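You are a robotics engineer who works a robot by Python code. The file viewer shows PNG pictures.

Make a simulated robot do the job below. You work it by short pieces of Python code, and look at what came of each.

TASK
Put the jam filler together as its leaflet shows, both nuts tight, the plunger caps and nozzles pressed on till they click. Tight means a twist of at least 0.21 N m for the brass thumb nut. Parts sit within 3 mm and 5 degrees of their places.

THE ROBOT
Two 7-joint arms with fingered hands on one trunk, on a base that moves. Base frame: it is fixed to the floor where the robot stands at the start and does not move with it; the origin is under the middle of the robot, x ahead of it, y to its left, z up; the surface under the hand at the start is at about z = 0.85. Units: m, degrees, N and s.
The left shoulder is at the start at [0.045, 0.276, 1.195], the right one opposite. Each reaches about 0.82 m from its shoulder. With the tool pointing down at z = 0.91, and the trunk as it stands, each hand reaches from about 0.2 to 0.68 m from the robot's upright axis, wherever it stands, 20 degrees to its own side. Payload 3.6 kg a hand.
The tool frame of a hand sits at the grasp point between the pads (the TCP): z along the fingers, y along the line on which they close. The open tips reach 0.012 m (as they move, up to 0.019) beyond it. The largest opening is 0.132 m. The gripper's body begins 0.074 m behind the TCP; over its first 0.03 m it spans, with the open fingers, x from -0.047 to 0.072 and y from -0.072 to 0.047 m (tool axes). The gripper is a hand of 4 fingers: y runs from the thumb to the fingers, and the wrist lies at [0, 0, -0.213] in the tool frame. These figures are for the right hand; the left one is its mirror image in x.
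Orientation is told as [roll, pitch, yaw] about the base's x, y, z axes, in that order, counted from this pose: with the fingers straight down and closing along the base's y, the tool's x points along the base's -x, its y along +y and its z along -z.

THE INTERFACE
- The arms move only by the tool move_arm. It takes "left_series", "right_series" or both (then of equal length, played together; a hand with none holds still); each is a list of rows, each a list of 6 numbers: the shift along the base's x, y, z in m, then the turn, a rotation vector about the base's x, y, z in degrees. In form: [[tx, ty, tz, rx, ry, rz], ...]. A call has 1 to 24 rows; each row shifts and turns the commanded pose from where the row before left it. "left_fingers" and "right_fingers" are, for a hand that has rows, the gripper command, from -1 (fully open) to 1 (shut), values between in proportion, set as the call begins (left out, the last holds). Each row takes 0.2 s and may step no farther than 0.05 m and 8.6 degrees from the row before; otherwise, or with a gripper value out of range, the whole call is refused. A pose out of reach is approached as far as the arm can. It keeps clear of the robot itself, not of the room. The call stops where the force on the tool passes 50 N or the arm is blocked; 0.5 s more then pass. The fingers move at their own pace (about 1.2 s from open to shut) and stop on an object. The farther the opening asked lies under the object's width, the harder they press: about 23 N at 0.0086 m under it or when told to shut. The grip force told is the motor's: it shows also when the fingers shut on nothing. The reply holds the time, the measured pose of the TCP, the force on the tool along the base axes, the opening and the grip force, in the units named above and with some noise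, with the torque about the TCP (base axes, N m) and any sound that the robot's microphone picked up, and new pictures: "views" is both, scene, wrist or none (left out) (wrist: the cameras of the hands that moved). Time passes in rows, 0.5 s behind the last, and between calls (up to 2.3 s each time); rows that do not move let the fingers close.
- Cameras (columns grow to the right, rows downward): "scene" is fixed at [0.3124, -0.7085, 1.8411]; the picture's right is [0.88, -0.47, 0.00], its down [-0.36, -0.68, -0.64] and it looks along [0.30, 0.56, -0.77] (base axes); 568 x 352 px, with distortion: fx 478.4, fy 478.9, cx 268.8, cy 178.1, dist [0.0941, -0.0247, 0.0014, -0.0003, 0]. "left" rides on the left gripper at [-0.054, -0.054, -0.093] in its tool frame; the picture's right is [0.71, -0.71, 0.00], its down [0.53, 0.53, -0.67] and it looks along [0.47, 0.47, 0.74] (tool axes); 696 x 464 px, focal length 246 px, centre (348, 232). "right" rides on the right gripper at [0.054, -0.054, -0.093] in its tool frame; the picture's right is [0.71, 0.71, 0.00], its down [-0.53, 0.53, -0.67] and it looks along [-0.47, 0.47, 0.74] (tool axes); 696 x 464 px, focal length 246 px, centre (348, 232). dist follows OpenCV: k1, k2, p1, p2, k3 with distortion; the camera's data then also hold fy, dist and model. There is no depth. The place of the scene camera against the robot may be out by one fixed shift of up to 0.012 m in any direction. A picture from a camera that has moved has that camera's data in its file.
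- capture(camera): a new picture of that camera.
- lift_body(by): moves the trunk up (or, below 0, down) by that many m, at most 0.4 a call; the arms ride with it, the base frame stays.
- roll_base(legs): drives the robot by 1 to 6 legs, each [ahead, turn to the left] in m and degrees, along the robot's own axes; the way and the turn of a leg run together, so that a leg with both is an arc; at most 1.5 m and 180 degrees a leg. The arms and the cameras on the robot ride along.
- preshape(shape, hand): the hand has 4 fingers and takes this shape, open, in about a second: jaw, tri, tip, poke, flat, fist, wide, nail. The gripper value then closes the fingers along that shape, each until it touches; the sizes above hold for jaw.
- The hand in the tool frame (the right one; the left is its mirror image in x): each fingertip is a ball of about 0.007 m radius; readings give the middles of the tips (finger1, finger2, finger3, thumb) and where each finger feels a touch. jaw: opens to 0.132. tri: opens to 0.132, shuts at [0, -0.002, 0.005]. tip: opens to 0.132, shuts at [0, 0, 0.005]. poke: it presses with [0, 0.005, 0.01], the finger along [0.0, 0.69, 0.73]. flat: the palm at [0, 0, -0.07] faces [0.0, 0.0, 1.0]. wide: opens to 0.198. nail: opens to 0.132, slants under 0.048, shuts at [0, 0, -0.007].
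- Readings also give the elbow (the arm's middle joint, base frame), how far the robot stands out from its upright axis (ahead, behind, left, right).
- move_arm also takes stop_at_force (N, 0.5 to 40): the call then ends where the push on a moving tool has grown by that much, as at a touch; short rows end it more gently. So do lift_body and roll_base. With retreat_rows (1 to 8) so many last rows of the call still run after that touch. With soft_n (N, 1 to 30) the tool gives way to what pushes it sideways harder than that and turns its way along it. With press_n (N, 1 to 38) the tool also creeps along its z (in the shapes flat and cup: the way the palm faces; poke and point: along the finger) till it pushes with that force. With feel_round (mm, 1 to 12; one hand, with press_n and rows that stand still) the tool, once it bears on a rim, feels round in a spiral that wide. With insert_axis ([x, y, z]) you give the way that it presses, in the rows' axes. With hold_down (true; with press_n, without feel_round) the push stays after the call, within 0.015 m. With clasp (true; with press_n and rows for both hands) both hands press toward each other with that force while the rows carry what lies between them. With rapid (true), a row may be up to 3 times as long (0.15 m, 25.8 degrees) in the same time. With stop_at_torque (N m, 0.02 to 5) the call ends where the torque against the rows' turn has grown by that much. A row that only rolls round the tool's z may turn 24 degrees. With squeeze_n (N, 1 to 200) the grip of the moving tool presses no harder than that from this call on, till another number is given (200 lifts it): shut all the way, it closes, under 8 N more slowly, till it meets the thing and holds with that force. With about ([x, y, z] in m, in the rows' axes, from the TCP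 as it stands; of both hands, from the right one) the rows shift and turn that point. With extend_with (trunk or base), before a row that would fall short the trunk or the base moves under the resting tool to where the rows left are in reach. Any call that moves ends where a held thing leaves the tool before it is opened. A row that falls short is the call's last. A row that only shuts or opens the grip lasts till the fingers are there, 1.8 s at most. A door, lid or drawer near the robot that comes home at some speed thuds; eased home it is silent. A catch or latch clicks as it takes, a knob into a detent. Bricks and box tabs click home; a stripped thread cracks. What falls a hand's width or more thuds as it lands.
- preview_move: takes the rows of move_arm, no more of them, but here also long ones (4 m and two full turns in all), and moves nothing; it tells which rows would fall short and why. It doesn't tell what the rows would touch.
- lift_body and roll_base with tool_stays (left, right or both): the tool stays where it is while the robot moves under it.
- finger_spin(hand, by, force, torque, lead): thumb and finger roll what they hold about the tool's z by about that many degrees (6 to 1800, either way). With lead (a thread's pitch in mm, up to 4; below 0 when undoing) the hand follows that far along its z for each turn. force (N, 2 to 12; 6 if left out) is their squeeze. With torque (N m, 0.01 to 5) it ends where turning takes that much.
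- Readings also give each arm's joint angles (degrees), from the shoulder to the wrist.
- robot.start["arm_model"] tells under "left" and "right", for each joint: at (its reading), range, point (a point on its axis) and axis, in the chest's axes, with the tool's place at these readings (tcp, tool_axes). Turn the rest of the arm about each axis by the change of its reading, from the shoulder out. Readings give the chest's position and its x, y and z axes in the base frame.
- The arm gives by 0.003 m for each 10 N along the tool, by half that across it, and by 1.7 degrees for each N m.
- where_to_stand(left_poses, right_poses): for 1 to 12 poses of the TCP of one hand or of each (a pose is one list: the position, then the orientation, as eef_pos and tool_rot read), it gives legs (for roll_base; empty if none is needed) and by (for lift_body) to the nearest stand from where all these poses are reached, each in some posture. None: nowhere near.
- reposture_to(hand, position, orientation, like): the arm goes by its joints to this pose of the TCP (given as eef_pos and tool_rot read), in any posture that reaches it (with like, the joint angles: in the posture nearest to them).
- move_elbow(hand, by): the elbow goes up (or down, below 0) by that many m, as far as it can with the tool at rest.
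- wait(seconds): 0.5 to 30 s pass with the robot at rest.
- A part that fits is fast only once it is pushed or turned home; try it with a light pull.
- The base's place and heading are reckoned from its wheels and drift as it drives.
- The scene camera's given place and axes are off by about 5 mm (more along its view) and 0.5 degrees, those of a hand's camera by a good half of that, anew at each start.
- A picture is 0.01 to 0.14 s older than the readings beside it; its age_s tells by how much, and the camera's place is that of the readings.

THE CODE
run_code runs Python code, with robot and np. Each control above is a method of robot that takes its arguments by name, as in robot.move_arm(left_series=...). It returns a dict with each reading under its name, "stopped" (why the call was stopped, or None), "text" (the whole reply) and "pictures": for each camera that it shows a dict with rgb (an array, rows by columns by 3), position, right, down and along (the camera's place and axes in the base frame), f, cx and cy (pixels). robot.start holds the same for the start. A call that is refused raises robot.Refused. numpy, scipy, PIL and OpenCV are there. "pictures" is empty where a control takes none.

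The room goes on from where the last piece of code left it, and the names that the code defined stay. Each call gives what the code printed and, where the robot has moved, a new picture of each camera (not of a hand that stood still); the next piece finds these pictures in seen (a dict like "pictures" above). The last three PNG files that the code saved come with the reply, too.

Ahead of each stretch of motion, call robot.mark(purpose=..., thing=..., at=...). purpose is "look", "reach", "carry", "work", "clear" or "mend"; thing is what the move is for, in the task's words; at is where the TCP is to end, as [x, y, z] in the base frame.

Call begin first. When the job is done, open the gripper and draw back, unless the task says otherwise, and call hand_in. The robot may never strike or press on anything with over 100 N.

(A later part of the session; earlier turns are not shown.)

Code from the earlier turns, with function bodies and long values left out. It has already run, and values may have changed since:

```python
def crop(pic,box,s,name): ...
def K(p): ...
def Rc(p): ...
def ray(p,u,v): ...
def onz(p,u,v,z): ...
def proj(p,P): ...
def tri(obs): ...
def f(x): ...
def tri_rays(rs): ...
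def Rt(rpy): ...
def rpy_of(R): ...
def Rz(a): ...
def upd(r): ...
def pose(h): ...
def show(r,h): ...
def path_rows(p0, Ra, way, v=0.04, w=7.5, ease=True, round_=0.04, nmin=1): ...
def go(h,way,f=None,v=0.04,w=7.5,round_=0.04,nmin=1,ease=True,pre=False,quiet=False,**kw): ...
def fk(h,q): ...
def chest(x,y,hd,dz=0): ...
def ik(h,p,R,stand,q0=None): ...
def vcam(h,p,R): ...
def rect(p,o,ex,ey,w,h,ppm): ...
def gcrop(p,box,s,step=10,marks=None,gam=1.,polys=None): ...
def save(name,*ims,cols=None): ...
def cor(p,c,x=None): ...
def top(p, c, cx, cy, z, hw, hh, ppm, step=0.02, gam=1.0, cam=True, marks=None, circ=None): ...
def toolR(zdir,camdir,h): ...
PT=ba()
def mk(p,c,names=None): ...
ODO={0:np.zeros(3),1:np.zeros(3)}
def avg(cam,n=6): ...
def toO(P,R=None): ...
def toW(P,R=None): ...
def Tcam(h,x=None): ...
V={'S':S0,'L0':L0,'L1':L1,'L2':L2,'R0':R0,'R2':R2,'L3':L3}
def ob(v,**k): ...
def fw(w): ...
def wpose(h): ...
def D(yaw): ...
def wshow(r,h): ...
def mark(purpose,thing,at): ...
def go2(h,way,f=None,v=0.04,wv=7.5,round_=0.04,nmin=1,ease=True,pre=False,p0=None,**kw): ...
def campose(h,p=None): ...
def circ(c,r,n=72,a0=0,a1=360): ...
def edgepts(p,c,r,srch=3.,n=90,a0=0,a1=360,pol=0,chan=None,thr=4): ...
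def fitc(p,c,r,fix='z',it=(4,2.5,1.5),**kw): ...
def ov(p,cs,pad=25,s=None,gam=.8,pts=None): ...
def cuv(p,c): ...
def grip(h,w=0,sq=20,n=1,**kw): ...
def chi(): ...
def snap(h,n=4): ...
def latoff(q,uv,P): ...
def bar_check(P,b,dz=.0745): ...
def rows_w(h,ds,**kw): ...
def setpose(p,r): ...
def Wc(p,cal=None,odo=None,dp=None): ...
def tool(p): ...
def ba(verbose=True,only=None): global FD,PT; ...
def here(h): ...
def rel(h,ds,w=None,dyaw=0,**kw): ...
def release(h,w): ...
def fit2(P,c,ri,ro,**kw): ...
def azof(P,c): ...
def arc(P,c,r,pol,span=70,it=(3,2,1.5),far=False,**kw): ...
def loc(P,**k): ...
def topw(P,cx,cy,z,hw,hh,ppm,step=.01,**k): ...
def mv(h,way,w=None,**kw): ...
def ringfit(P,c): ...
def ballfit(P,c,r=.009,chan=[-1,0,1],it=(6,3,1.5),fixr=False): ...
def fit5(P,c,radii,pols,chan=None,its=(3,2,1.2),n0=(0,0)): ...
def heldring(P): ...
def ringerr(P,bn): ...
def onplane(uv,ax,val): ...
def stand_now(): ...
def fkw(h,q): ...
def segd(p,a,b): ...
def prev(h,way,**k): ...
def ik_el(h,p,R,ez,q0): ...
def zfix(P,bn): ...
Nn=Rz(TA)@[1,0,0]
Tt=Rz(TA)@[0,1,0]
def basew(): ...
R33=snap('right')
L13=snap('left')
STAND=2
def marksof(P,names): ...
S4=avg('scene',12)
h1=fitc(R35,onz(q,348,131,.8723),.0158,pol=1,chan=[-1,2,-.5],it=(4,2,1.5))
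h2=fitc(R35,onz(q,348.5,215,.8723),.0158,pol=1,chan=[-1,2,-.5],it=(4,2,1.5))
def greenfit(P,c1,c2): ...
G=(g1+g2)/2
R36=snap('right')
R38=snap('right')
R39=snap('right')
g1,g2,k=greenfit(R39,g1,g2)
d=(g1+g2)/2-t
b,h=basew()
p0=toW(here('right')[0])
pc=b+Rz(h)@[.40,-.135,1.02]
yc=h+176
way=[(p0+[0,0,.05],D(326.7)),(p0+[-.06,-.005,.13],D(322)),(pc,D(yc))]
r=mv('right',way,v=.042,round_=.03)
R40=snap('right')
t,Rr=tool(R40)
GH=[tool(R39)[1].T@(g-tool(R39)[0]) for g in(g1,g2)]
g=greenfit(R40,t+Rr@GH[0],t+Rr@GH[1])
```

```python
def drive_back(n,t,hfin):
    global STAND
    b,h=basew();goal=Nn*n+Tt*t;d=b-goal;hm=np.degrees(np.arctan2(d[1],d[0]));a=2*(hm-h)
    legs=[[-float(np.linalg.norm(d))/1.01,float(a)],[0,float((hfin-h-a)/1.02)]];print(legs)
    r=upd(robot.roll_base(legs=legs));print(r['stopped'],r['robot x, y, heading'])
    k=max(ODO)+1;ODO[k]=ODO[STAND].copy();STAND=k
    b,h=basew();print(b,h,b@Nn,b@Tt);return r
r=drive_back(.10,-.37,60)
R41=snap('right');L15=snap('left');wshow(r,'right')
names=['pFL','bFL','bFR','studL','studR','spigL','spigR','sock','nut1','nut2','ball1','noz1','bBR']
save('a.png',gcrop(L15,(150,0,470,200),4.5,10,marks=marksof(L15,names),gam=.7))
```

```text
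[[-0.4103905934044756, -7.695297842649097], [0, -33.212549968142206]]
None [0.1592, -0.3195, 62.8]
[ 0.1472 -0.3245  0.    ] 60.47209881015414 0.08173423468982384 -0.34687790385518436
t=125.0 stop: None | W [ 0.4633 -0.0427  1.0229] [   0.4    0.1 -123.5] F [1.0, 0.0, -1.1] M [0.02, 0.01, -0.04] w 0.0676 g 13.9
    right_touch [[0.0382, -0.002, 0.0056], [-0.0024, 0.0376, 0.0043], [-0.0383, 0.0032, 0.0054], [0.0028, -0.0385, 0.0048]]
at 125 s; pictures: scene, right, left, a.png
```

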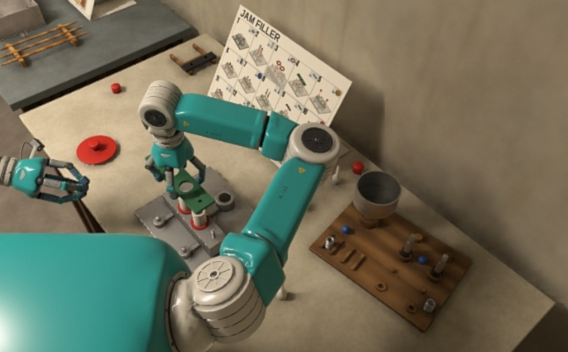

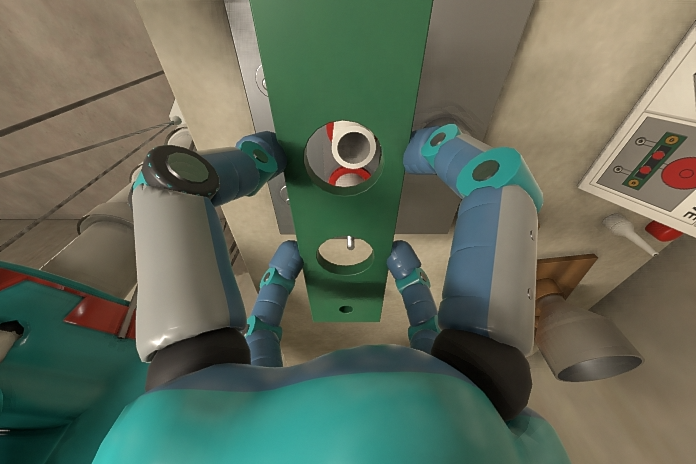

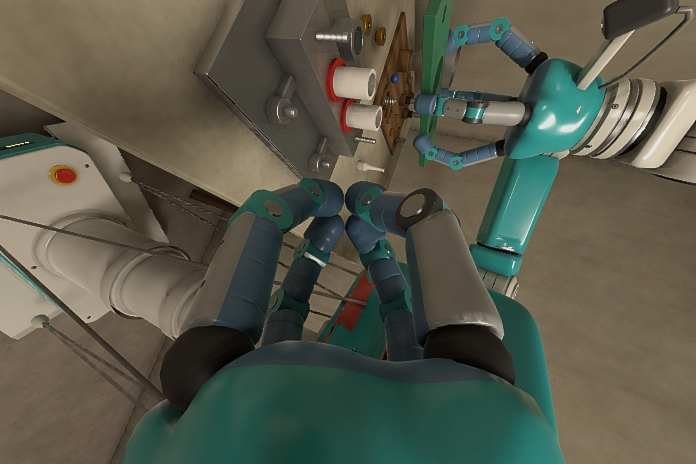

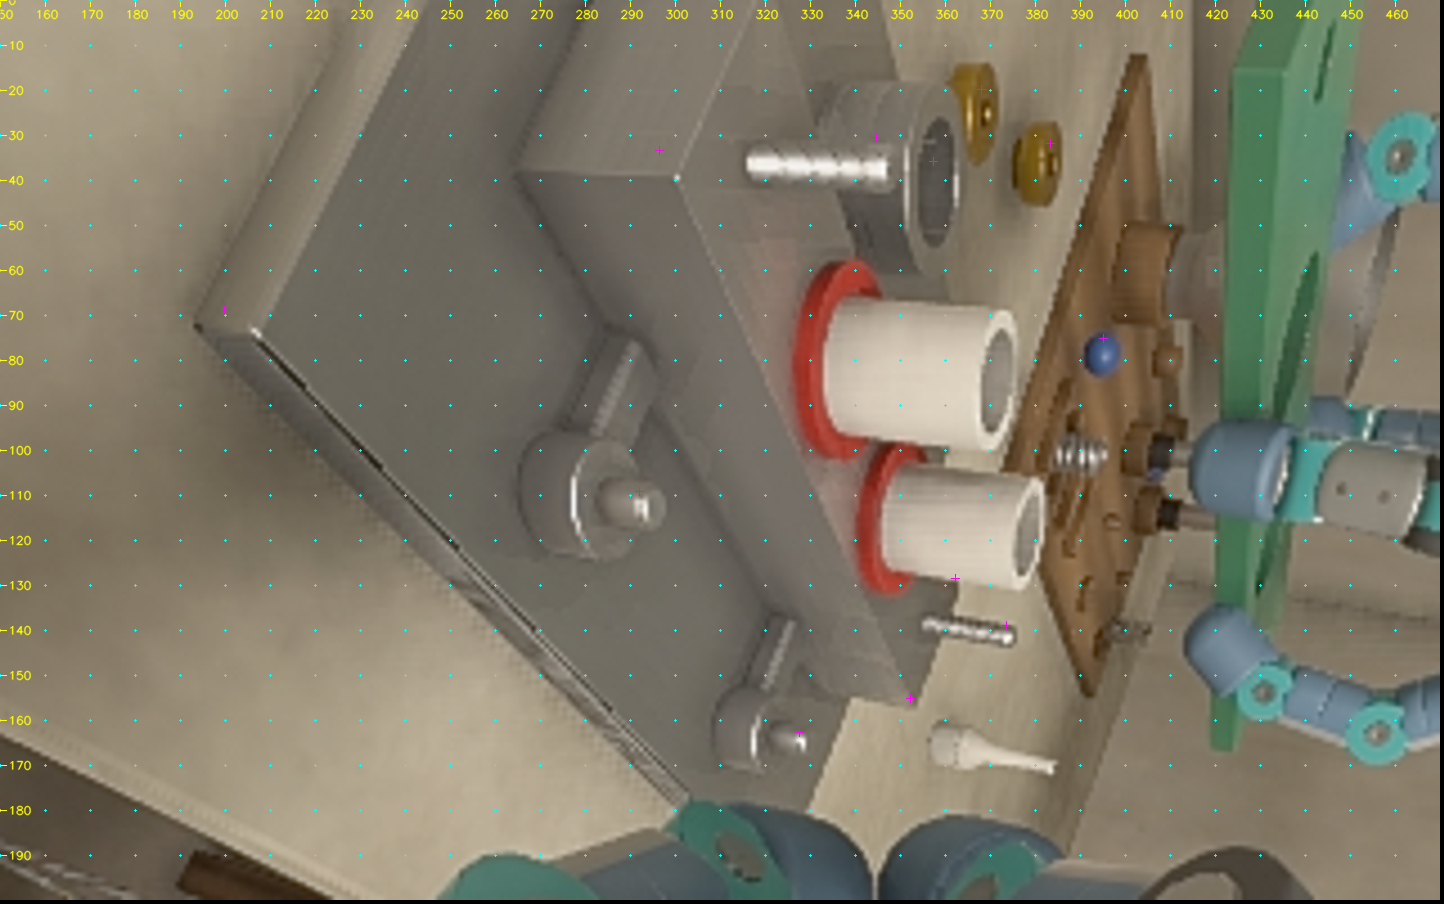

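```python
PT['bt1']=np.r_[PT['b1'][:2],.951];PT['bt2']=np.r_[PT['b2'][:2],.951]
V['R33']=R33;V['R41']=R41;V['L15']=L15;V['L13']=L13;V['S4']=S4
for n in('bt1','bt2'):
    c=fit2(R33,PT[n],.0111,.0149);print(n,c);ob('R33',**{n:cuv(R33,c[0])})
ob('L15',pFL=(206.6,73.8),bFL=(300.3,39.5),bFR=(353,157.2),studR=(375.3,141.2),spigL=(295.3,112.8),spigR=(328.5,164.5),sock=(357.8,40.3),nut1=(369.3,24.9),nut2=(383.6,35.9),ball1=(394.8,78.6),noz2=(384.3,170.3),bt1=(371.5,84.3),bt2=(378,118.3))
ob('R0',noz2=(330.6,218.6))
save('a.png',gcrop(R41,(270,110,420,290),5,10,gam=.8),gcrop(R41,(560,160,696,270),5,10,gam=.8))
save('b.png',gcrop(R33,(235,0,500,215),5,10,gam=.8,marks=marksof(R33,['studR','pFR','pBR','sock','spigR','bFR','bBR'])))
```

```text
bt1 (array([ 0.4647, -0.0325,  0.951 ]), array([ 0.4647, -0.0325,  0.9512]), (np.float64(0.01492), np.float64(0.0111), 90, 90, 0.05, 0.05))
bt2 (array([ 0.4757, -0.0872,  0.951 ]), array([ 0.4757, -0.0873,  0.9509]), (np.float64(0.01494), np.float64(0.01104), 87, 90, 0.07, 0.06))
at 125 s; pictures: a.png, b.png
```

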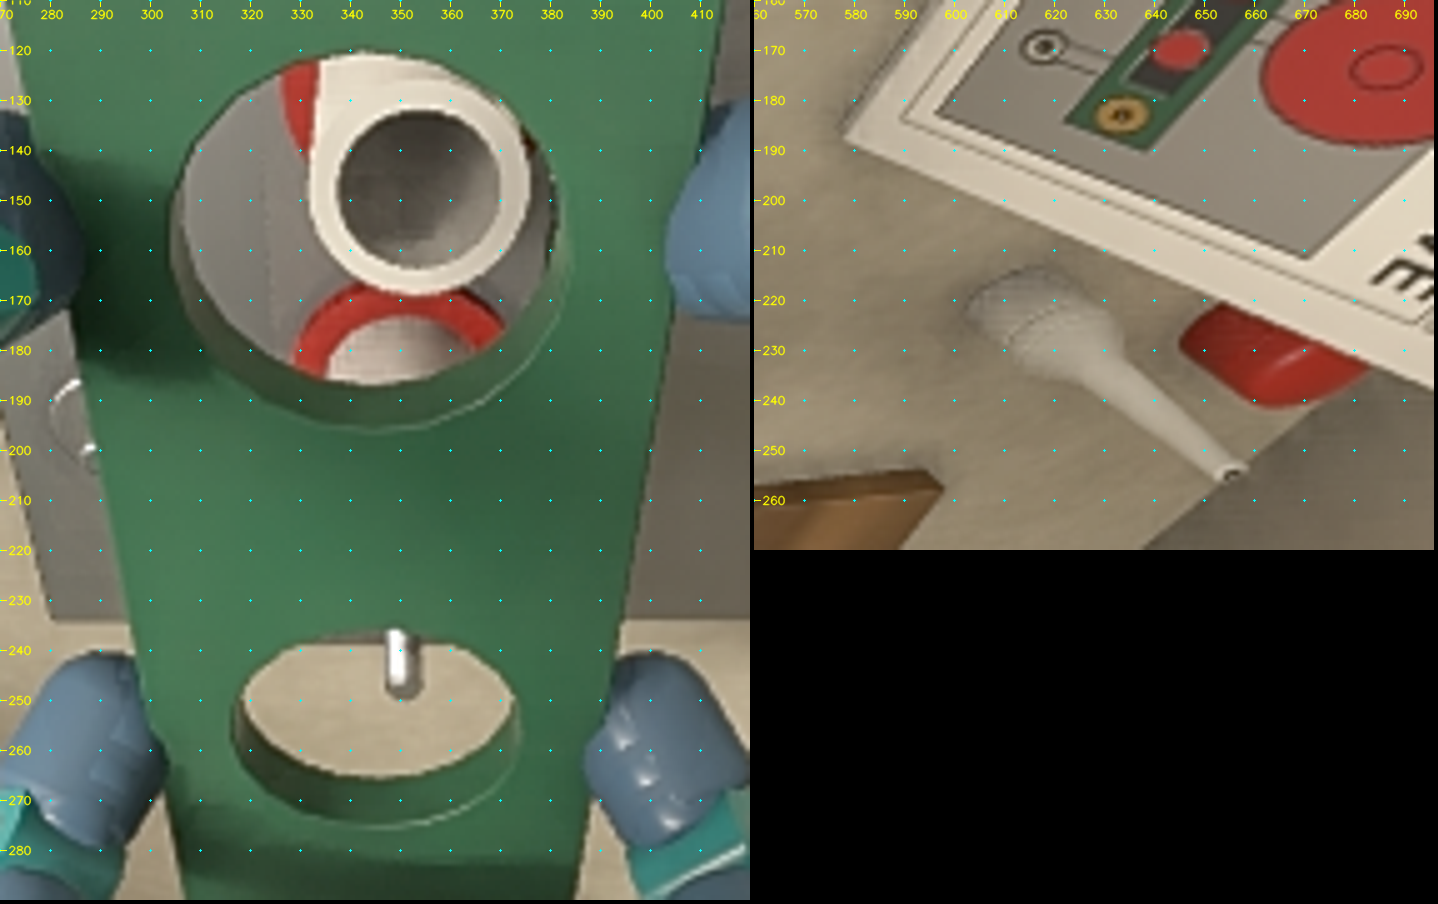

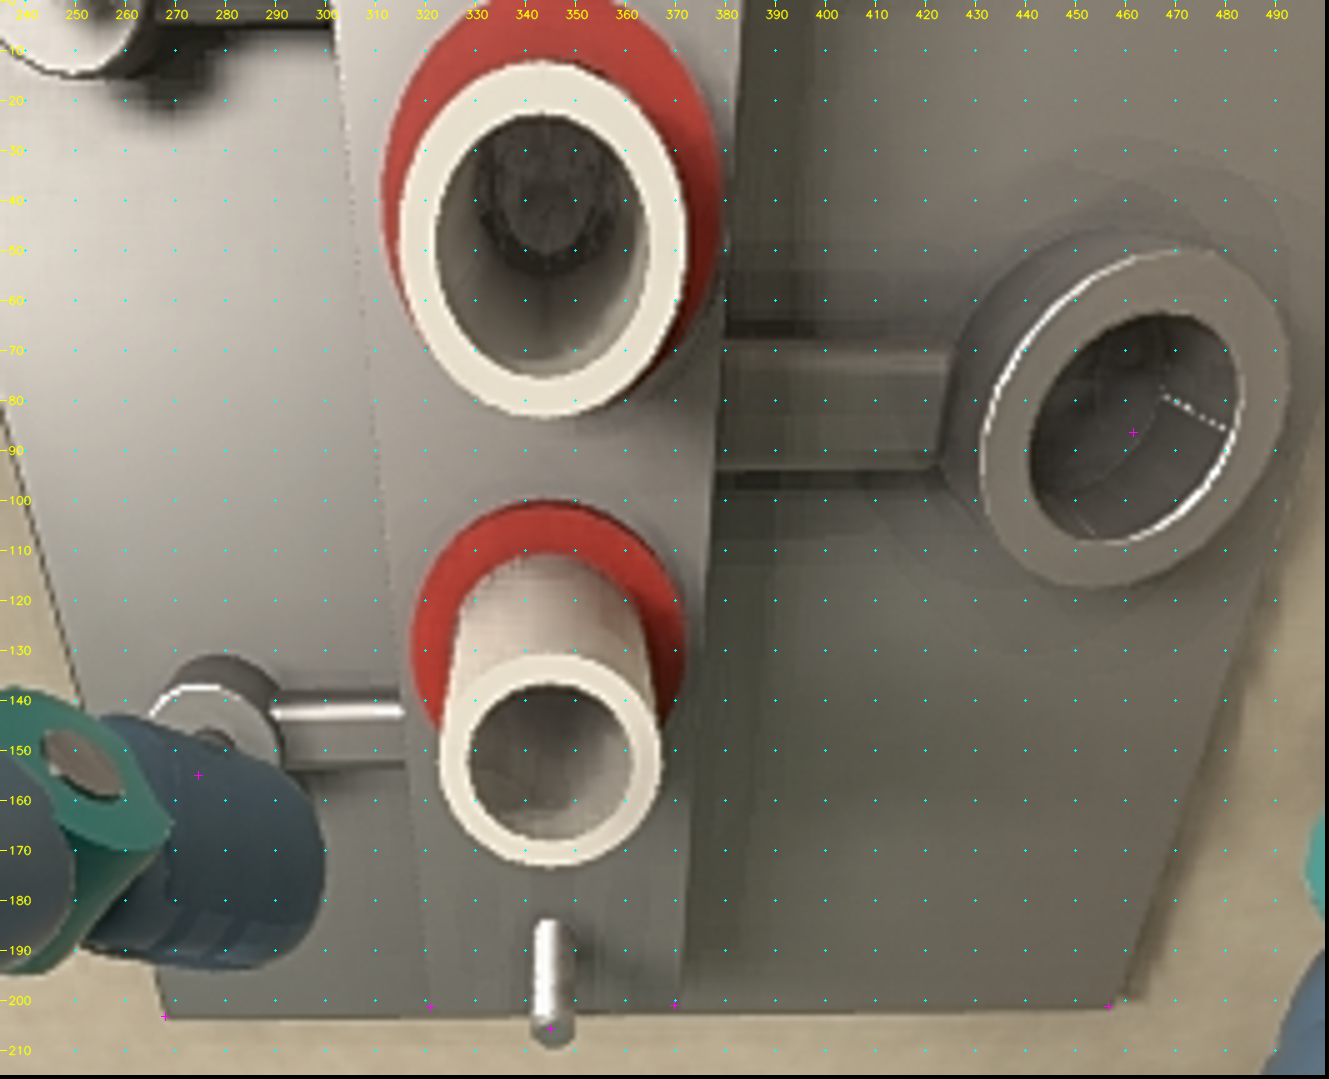

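```python
sk=fitc(R33,PT['sock'],.0145,pol=1,it=(3,2,1.5));print(sk)
ob('R33',studR=(345.6,206.2),pFR=(267.8,204),pBR=(457,201.6),sock=cuv(R33,sk[0]))
q=Wc(R41);c=fitc(R41,onz(q,353.8,147.8,.951),.0111,pol=1);print(c)
ob('R41',bt1=cuv(R41,c[0]),studR=(350.8,247.2),pFR=(280,233.8),lBR=(577.7,187.2),noz1=(655.3,254.5))
ba(False,['bt1','bt2','b1','b2','studL','studR','sock','noz2','nut1','nut2'])
b,h=basew();print(b,h,b@Nn,b@Tt,R41['dp'])
def heldgreen(P):
    t,Rr=tool(P);out=[]
    for g,rr in zip(GH3,(.0156,.0156,.0046)):
        f=fitc(P,t+Rr@g,rr,pol=0,it=(1.5,1.2,1),fix='zr');out.append(f[0])
    print('in tool',[np.round(Rr.T@(a-t),4).tolist() for a in out]);return out
t9,R9_=tool(R39);q=Wc(R39)
k=1.0083;o=q['position']
a1=fitc(R39,t9+R9_@GH[0],.0155,pol=1,chan=[-1,2,-.5]);a2=fitc(R39,t9+R9_@GH[1],.0155,pol=1,chan=[-1,2,-.5]);a3=fitc(R39,onz(q,346,309.5,a1[0][2]),.0046,pol=1,chan=[0,1,0],it=(2,1.5));print(a1,a2,a3)
k=np.linalg.norm((PT['studL']-PT['studR'])[:2])/2+.02773;print(k,np.linalg.norm(a3[0]-a1[0]),np.linalg.norm((PT['b1']-PT['b2'])[:2]))
k=.05547/np.linalg.norm(a1[0]-a2[0])
GH3=[R9_.T@(o+(a[0]-o)*k-t9) for a in(a1,a2,a3)];print(GH3)
hg=heldgreen(R41)
ang=lambda d:np.degrees(np.arctan2(d[1],d[0]))
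print(ang(hg[0]-hg[2]),ang(PT['studL']-PT['studR']),ang(PT['bt1']-PT['bt2']),hg)
```

```text
(array([ 0.5574, -0.0424,  0.8962]), np.float64(0.015201008992483826), 90, 0.13)
(array([ 0.4688, -0.0378,  0.951 ]), np.float64(0.011032640684970384), 90, 0.06)
scene [ 6.5423 -1.0329  3.3305] [-0.5751  0.4029  0.4851]
left [ 1.739  -0.7369  0.8611] [-0.0227 -0.0469 -0.1246]
right [1.6443 0.1515 4.0801] [-0.0701  0.0866  0.2728]
odo 3 [-0.0022  0.0039] -1.9540967100570592
nut1 [ 0.6666 -0.0799  0.8646] {}
nut2 [ 0.7314 -0.1317  0.8645] {}
studL [0.4533 0.0199 0.9363] {}
sock [ 0.5576 -0.0423  0.8955] {}
b1 [ 0.4642 -0.0329  0.9063] {}
b2 [ 0.4754 -0.0872  0.9061] {}
studR [ 0.486  -0.1403  0.9362] {'S': [0.1, -1.1], 'R0': [-0.6, 0.8], 'L15': [-1.0, -0.0]}
bt1 [ 0.4648 -0.0323  0.9507] {}
bt2 [ 0.4759 -0.0872  0.95  ] {}
noz2 [ 0.5656 -0.3139  0.9153] {}
[ 0.146  -0.3209  0.    ] 60.84590328994294 0.08125807620618794 -0.3430296578422382 [-0.0008 -0.0003  0.0002]
(array([0.685 , 0.5685, 0.8723]), np.float64(0.01547185307059771), 88, 0.07) (array([0.7388, 0.5794, 0.8723]), np.float64(0.015430320467123008), 90, 0.07) (array([0.7909, 0.59  , 0.8723]), np.float64(0.004515029006287772), 90, 0.12)
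0.10947368847457334 0.10806941590506347 0.055425594111026585
[array([ 0.0205, -0.0203,  0.0004]), array([-0.0186,  0.019 ,  0.0004]), array([-0.0565,  0.057 ,  0.0004])]
in tool [[0.0207, -0.0202, 0.0004], [-0.0184, 0.0187, 0.0004], [-0.0562, 0.0567, 0.0004]]
101.7966679816294 101.51764949454575 101.4238738454314 [array([ 0.4537, -0.0089,  1.0214]), array([ 0.4649, -0.0629,  1.0216]), array([ 0.4759, -0.1153,  1.0217])]
at 125 s; pictures: none, as the robot has not moved
```

```python
t,Rr=tool(R41);yaw=rpy_of(Rr)[2]-.28
mid=(PT['b1']+PT['b2']+PT['bt1']+PT['bt2'])/4;Rg=D(yaw)
tg=np.r_[mid[:2],.963]-Rg@((GH3[0]+GH3[1])/2);print(tg,yaw)
r=mv('right',[(tg+[0,0,.02],Rg),(tg,Rg)],v=.025,round_=.015)
R42=snap('right');L16=snap('left')
save('a.png',gcrop(R42,(280,110,410,330),5,10,gam=.8),gcrop(L16,(290,0,420,190),5,10,gam=.7))
```

```text
[ 0.4701 -0.0611  0.9634] -123.4546742580105
t=126.2 stop: None | W [ 0.4701 -0.0606  0.9614] [  -0.2    0.  -123.3] F [-0.1, 0.5, -1.9] M [0.03, 0.04, 0.03] w 0.0676 g 14.3
    right_touch [[0.0381, -0.0031, 0.005], [-0.002, 0.0386, 0.0053], [-0.0379, 0.0022, 0.0051], [0.0028, -0.0379, 0.005]]
at 126 s; pictures: scene, right, a.png
```

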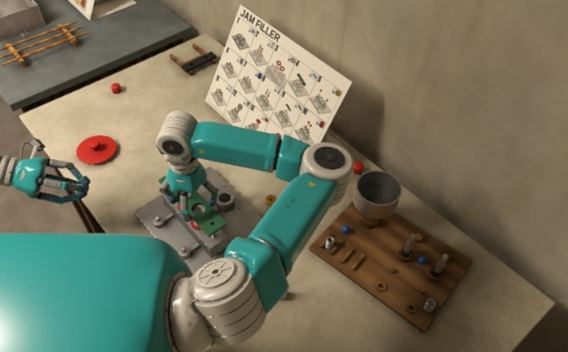

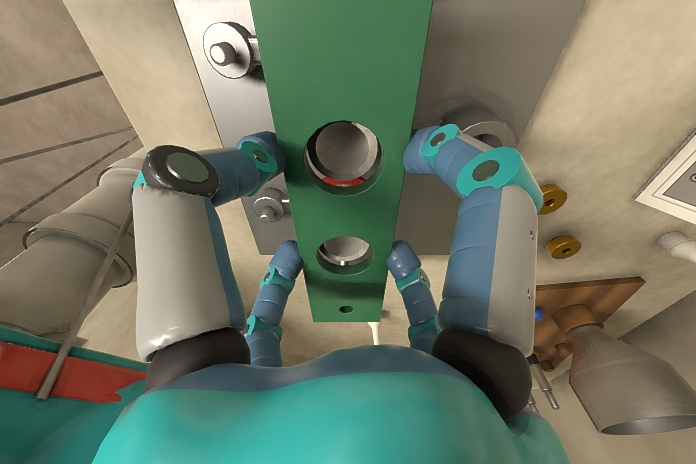

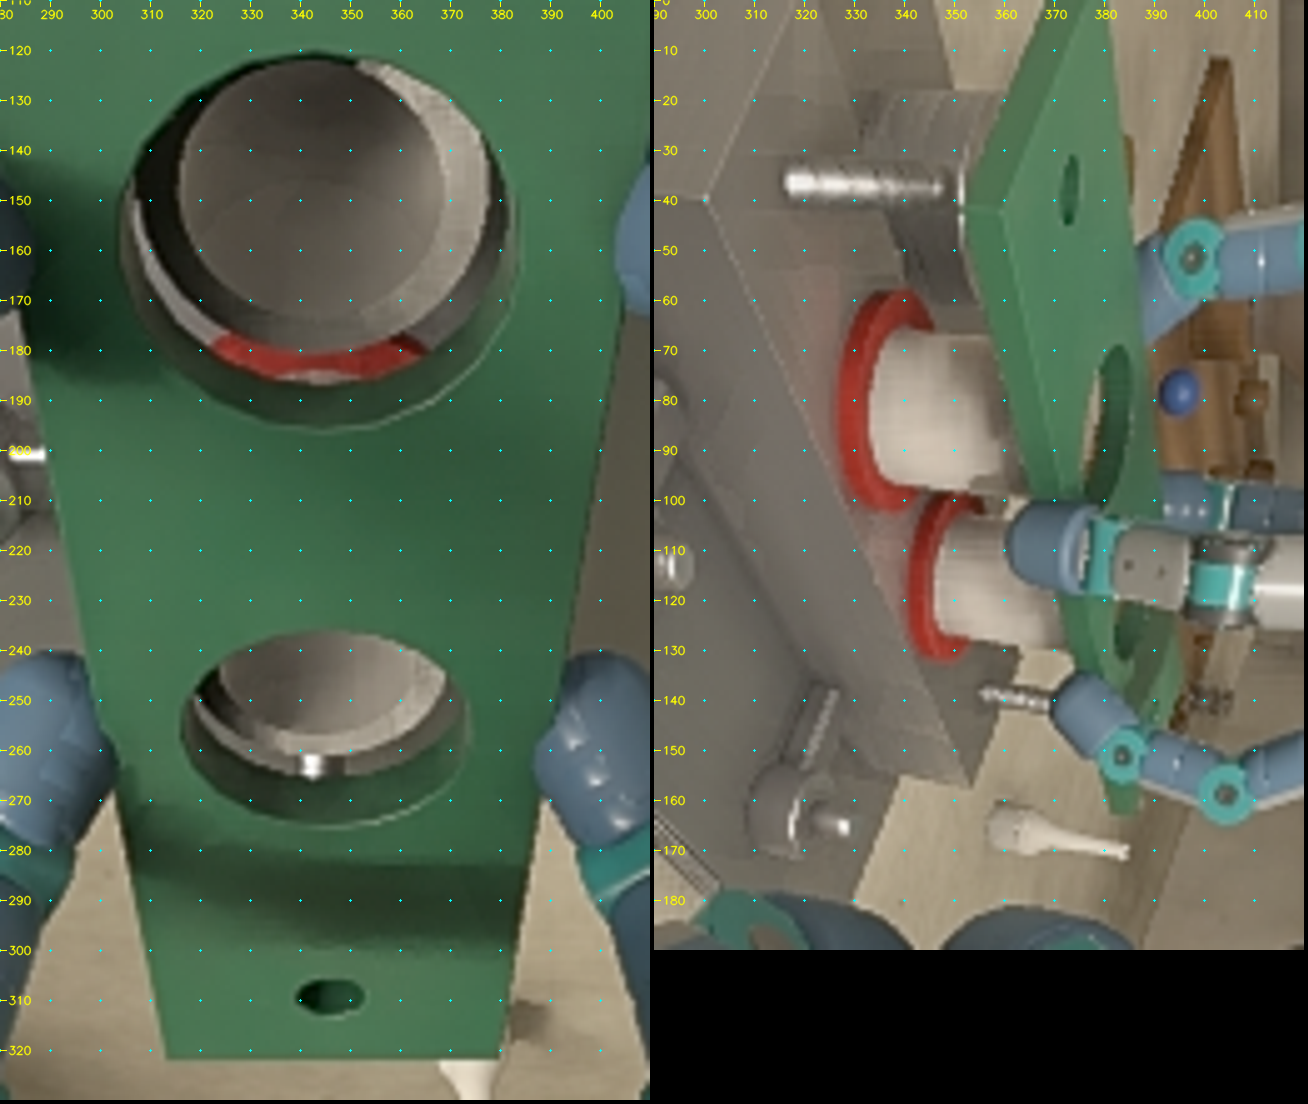

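```python
def greenerr(P):
    hg=heldgreen(P)
    i1=fitc(P,PT['bt1'],.0111,pol=0,it=(3,2,1.2));o1=arc(P,PT['bt1'],.0149,0,far=True,span=80,it=(2,1.2))
    i1b=fitc(P,i1[0],.0111,pol=0,it=(1.2,),fix='r')
    i2=arc(P,PT['bt2'],.0111,1,far=True,span=75,it=(3,2,1.2));o2=arc(P,PT['bt2'],.0149,-1,far=True,span=55,it=(2,1.2))
    print(i1,i1b,o1,i2,o2,sep='\n');e1=hg[0]-i1[0];e2=hg[1]-i2[0];print('err',e1*1000,e2*1000);return e1,e2,i1,i2
e1,e2,i1,i2=greenerr(R42)
save('a.png',ov(R42,[i1[:2],i2[:2],(i1[0],.0149),(i2[0],.0149)],s=5))
```

```text
in tool [[0.0207, -0.0203, 0.0004], [-0.0185, 0.0187, 0.0004], [-0.0562, 0.0567, 0.0004]]
(array([ 0.4636, -0.0315,  0.9507]), np.float64(0.011150175641032574), 72, 0.04)
(array([ 0.4636, -0.0313,  0.9511]), 0.0111, 68, 0.04)
(array([ 0.4638, -0.0313,  0.9507]), 0.0149, 90, 0.06)
(array([ 0.4749, -0.0868,  0.95  ]), 0.0111, 70, 0.08)
(array([ 0.4749, -0.0868,  0.95  ]), 0.0149, 59, 0.08)
err [ 0.9031 -0.5883  9.9672] [ 0.8127  0.5771 10.4533]
at 126 s; pictures: a.png
```

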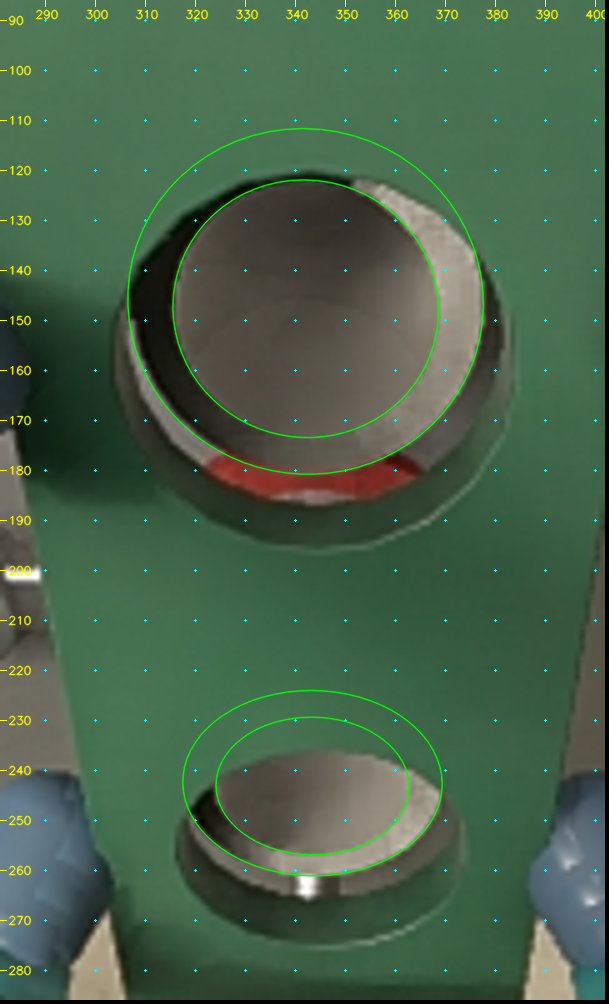

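```python
r=rows_w('right',[[-.0008,.0007,0],[0,0,-.002],[0,0,-.003]]+[[0,0,-.005]]*9,stop_at_force=4)
R43=snap('right');L17=snap('left')
save('a.png',gcrop(R43,(280,110,410,330),4,10,gam=.8),gcrop(L17,(290,0,420,190),5,10,gam=.7))
```

```text
t=127.8 stop: stopped in row 5 (right hand): the force on the tool changed by as much as was asked; the commanded pose now lies on the row's line, as far along as the tool got | W [ 0.4692 -0.0593  0.9582] [  -0.3    0.1 -123.3] F [-0.1, -0.2, 0.9] M [0.08, -0.03, -0.01] w 0.0676 g 14.2
   > stopped in row 5 (right hand): the force on the tool changed by as much as was asked; the commanded pose now lies on the row's line, as far along as the tool got
    right_touch [[0.0377, -0.0018, 0.0054], [-0.0016, 0.038, 0.0055], [-0.0386, 0.0031, 0.0051], [0.0025, -0.0375, 0.0047]]
at 128 s; pictures: scene, right, a.png
```

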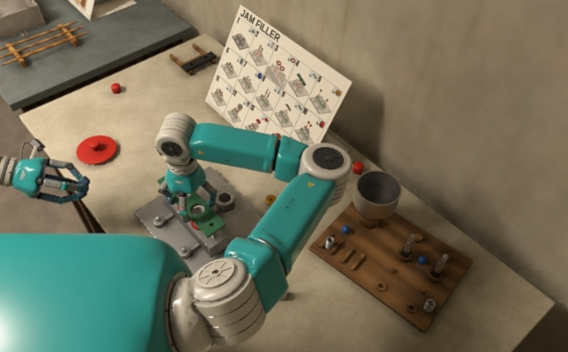

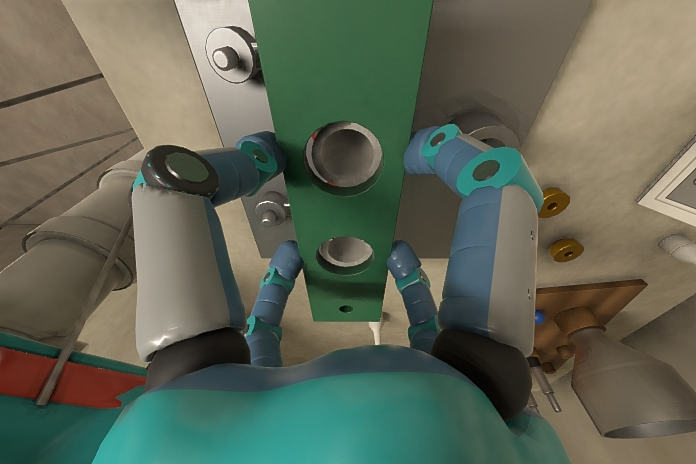

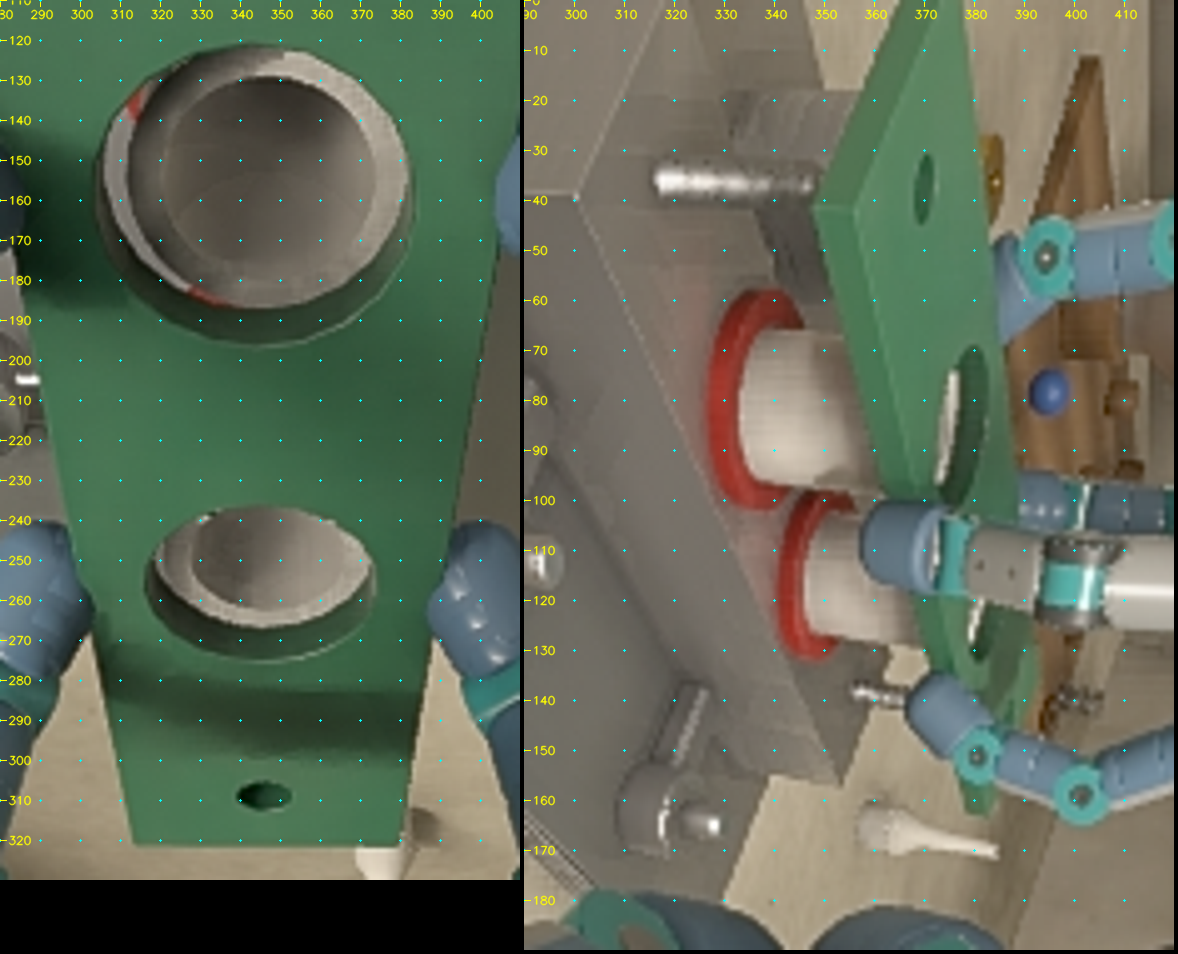

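```python
def greenerr(P,quiet=True):
    hg=heldgreen(P)
    i1=fitc(P,PT['bt1'],.0111,pol=0,it=(3,2,1.2),fix='zr')
    i2=arc(P,np.r_[PT['bt2'][:2],PT['bt1'][2]],.0111,1,far=True,span=75,it=(3,2,1.2))
    o=Wc(P)['position'];k=.05547/np.linalg.norm(i1[0]-i2[0]);k=1+(k-1)*.7;a=o+(i1[0]-o)*k;b=o+(i2[0]-o)*k
    e1=hg[0]-a;e2=hg[1]-b;print('k',round(k,4),'err',e1*1000,e2*1000,i1[2:],i2[2:]);return e1,e2,i1,i2
e1,e2,i1,i2=greenerr(R43);e=(e1+e2)/2
r=rows_w('right',[[-e[0]*.8,-e[1]*.8,.0015]])
R44=snap('right');e1,e2,i1,i2=greenerr(R44);e=(e1+e2)/2
save('a.png',gcrop(R44,(280,110,410,290),5,10,gam=.8))
```

```text
in tool [[0.0204, -0.0202, 0.0004], [-0.0185, 0.0187, 0.0004], [-0.0559, 0.0565, 0.0004]]
k 0.9974 err [-1.4645  0.2975  6.9569] [-1.2885  0.8327  6.6438] (66, 0.04) (89, 0.08)
t=128.2 stop: None | W [ 0.4697 -0.0612  0.9585] [  -0.3    0.  -123.2] F [-0.1, -0.3, -1.8] M [0.02, 0.02, 0.01] w 0.0676 g 14.1
    right_touch [[0.038, -0.0022, 0.004], [-0.0016, 0.038, 0.0049], [-0.0376, 0.0022, 0.0047], [0.0033, -0.0373, 0.0052]]
in tool [[0.0205, -0.0203, 0.0004], [-0.0185, 0.0187, 0.0004], [-0.0561, 0.0566, 0.0004]]
k 0.9981 err [-1.1364 -0.8596  7.3516] [-1.0275 -0.5081  7.1255] (69, 0.04) (85, 0.07)
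at 128 s; pictures: scene, a.png
```

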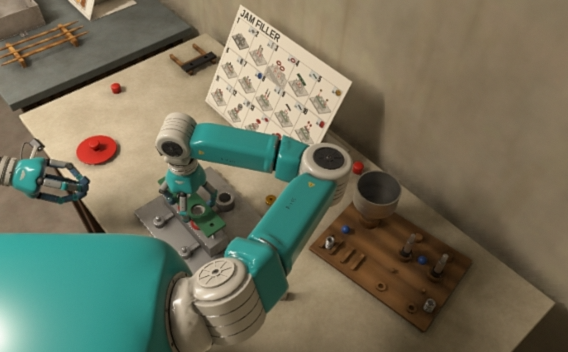

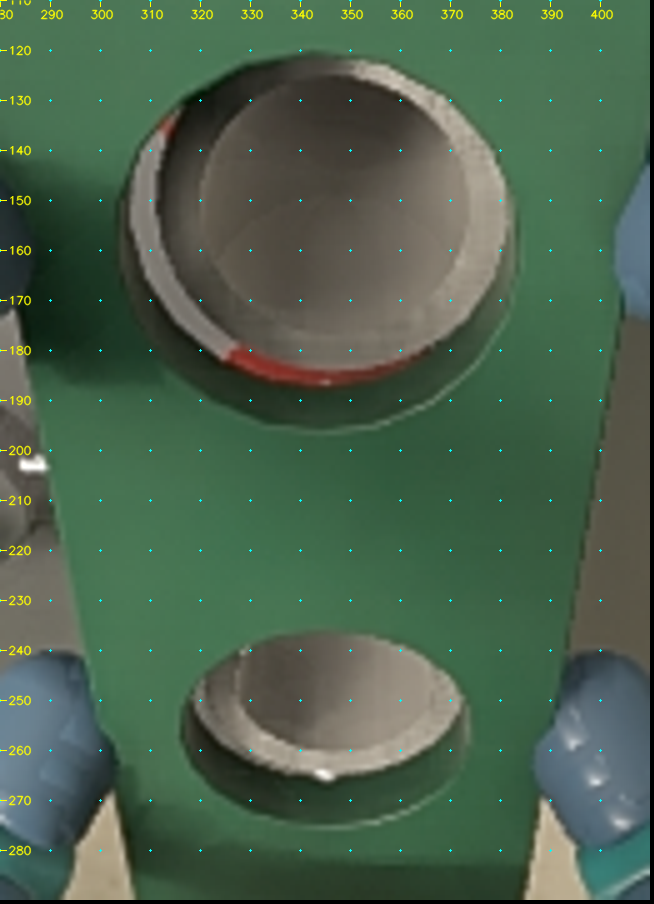

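```python
r=rows_w('right',[[.0011,.0006,0],[0,0,0],[0,0,-.002],[0,0,-.003]]+[[0,0,-.005]]*8,stop_at_force=4)
R45=snap('right');L18=snap('left')
save('a.png',gcrop(R45,(280,110,410,330),4,10,gam=.8),gcrop(L18,(290,0,420,190),5,10,gam=.7))
```

```text
t=130.4 stop: stopped in row 8 (right hand): the force on the tool changed by as much as was asked; the commanded pose now lies on the row's line, as far along as the tool got | W [ 0.4715 -0.0614  0.944 ] [   0.    -0.2 -123.1] F [-0.7, 0.6, 1.0] M [-0.14, 0.0, 0.01] w 0.0677 g 14.0
   > stopped in row 8 (right hand): the force on the tool changed by as much as was asked; the commanded pose now lies on the row's line, as far along as the tool got
    right_touch [[0.0387, -0.0021, 0.0053], [-0.0016, 0.0376, 0.0044], [-0.0374, 0.0017, 0.0054], [0.003, -0.0382, 0.0042]]
at 130 s; pictures: scene, right, a.png
```

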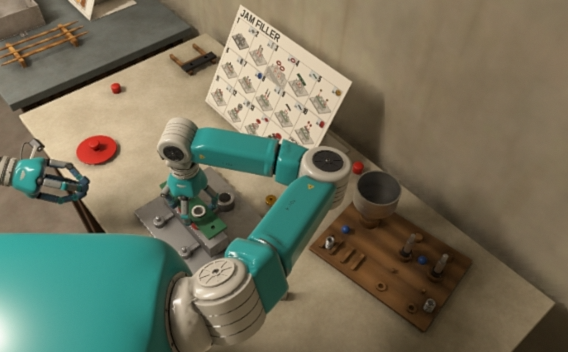

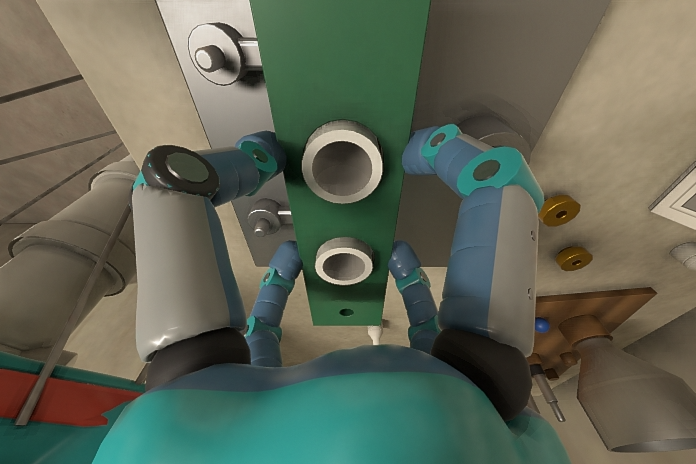

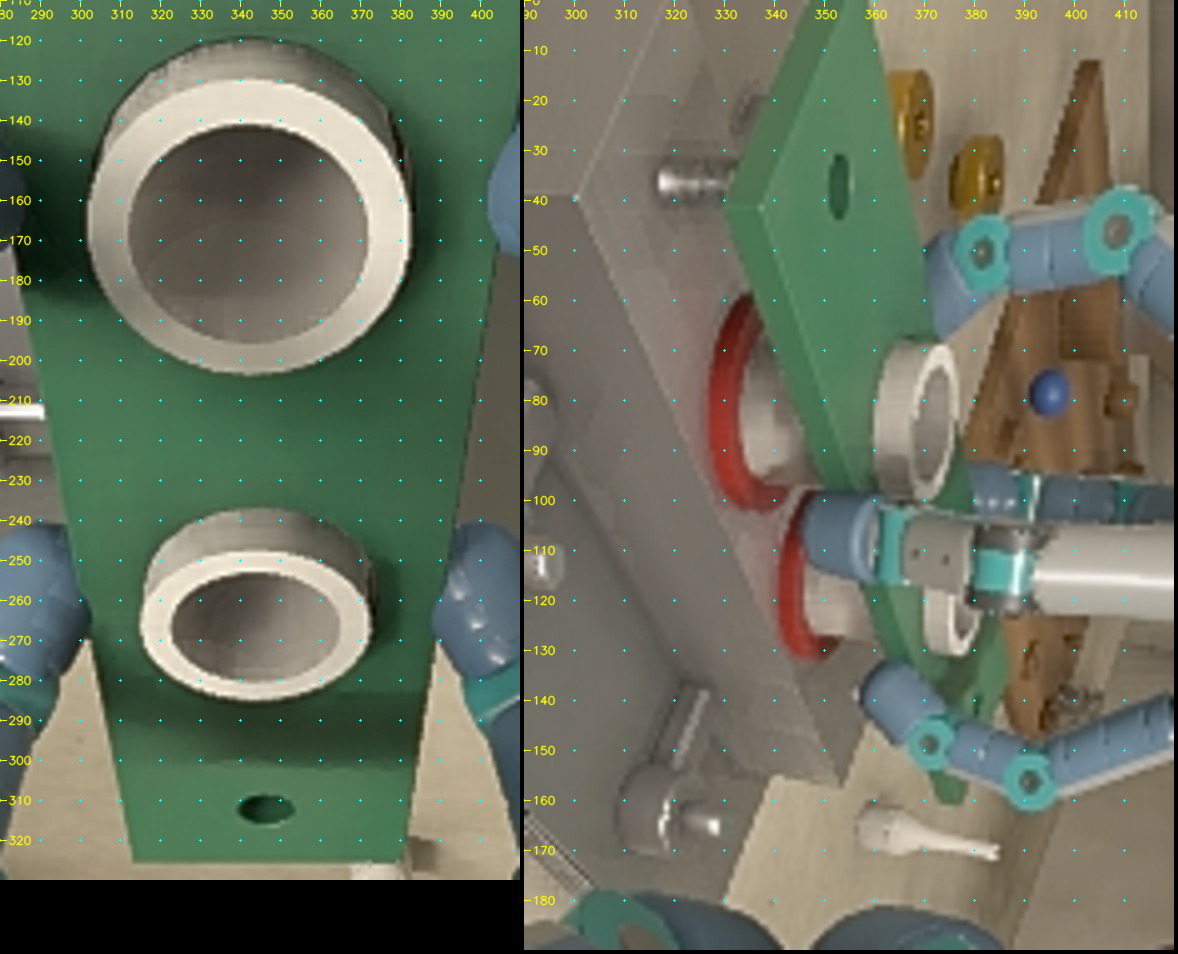

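```python
P=R45;q=Wc(P)
save('a.png',gcrop(P,(180,15,270,95),7,10,gam=1,marks=marksof(P,['spigL'])),gcrop(P,(235,190,300,275),7,10,marks=marksof(P,['spigR','pFR'])),gcrop(P,(530,185,605,280),6,10,marks=marksof(P,['nut1','nut2'])))
c1=fit2(P,PT['bt1'],.0111,.0149);c2=fit2(P,PT['bt2'],.0111,.0149);print(c1,c2)
t,Rr=tool(P);print(t,rpy_of(Rr))
```

```text
(array([ 0.4655, -0.0324,  0.9507]), array([ 0.4655, -0.0327,  0.95  ]), (np.float64(0.01476), np.float64(0.01102), 88, 90, 0.04, 0.03)) (array([ 0.4769, -0.0873,  0.95  ]), array([ 0.4768, -0.087 ,  0.9503]), (np.float64(0.01501), np.float64(0.01109), 89, 90, 0.07, 0.06))
[ 0.4717 -0.0612  0.9431] [  -0.0213   -0.1933 -123.0972]
at 130 s; pictures: a.png
```

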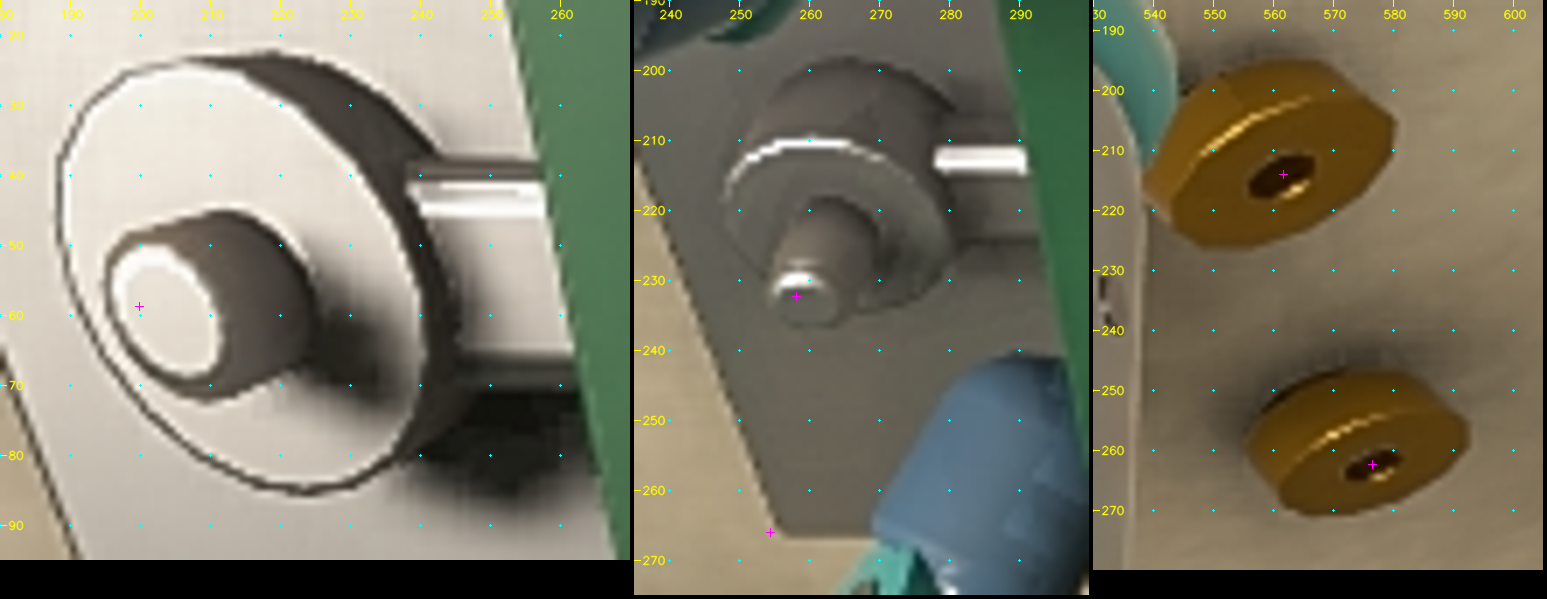

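```python
V['R45']=R45;ob('R45',spigL=(203.6,60),spigR=(259.4,233.2),pFR=(256.2,266.7),nut1=(561.4,214.2),nut2=(576.6,262.5))
ba(False,['studL','studR','spigL','spigR','b1','b2']);print(R45['dp'])
t,Rr=tool(P);q=Wc(P)
h3=fitc(P,onz(q,346.5,312.3,t[2]+.001),.0046,pol=0,it=(1.5,1.2),fix='zr');print(h3)
ax=Rr@(GH3[0]-GH3[2]);ax/=np.linalg.norm(ax)
for nm,g in(('R',GH3[2]),('L',GH3[0]+GH3[1]-GH3[2])):
    e=t+Rr@g-PT['stud'+nm];print(nm,e*1000,'along',e@ax*1000,'across',e@np.cross(ax,[0,0,1])*1000)
print([ (c[0]-PT[n])*1000 for c,n in((fit2(P,PT['bt1'],.0111,.0149),'b1'),(fit2(P,PT['bt2'],.0111,.0149),'b2'))])
```

```text
scene [ 6.9821 -0.9561  3.1611] [-0.5779  0.3828  0.4947]
left [ 1.7257 -0.7568  0.7849] [-0.0331 -0.0399 -0.1237]
right [1.5935 0.1669 3.9994] [-0.0633  0.107   0.2771]
odo 3 [-0.0028  0.004 ] -1.9601158175802695
studL [0.4533 0.0199 0.9363] {}
spigL [ 0.395  -0.0194  0.8944] {}
spigR [ 0.417  -0.127   0.8934] {}
b1 [ 0.4641 -0.0329  0.9062] {}
b2 [ 0.4754 -0.0873  0.906 ] {}
studR [ 0.486  -0.1405  0.9362] {'S': [0.1, -1.1], 'R0': [-0.6, 0.8], 'L15': [-1.0, -0.0]}
[-0.0007  0.0003  0.0004]
(array([ 0.4879, -0.1406,  0.9445]), 0.0046, 90, 0.13)
R [1.5059 1.2439 7.06  ] along 0.891525939188965 across 1.732116205408932
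L [0.193  0.1584 6.7084] along 0.10412023621774473 across 0.2218002347268487
[array([ 0.0989,  0.7555, 44.426 ]), array([ 0.3591, -0.1943, 43.9087])]
at 130 s; pictures: none, as the robot has not moved
```

```python
r=rows_w('right',[[-.0009,-.0006,.0015,0,0,-.5],[0,0,0],[0,0,-.002],[0,0,-.003]]+[[0,0,-.005]]*6,stop_at_force=5)
R46=snap('right');L19=snap('left')
save('a.png',gcrop(R46,(280,110,410,340),4,10,gam=.8),gcrop(L19,(280,0,420,190),5,10,gam=.7))
```

```text
t=132.9 stop: stopped in row 10 (right hand): the force on the tool changed by as much as was asked; the commanded pose now lies on the row's line, as far along as the tool got | W [ 0.4684 -0.063   0.9189] [  -0.1    0.2 -124. ] F [1.2, 0.5, 1.5] M [-0.02, 0.02, -0.01] w 0.0679 g 13.7
   > stopped in row 10 (right hand): the force on the tool changed by as much as was asked; the commanded pose now lies on the row's line, as far along as the tool got
    right_touch [[0.0376, -0.0016, 0.0044], [-0.002, 0.0391, 0.0053], [-0.0385, 0.0034, 0.0052], [0.0032, -0.0379, 0.0052]]
at 133 s; pictures: scene, right, a.png
```

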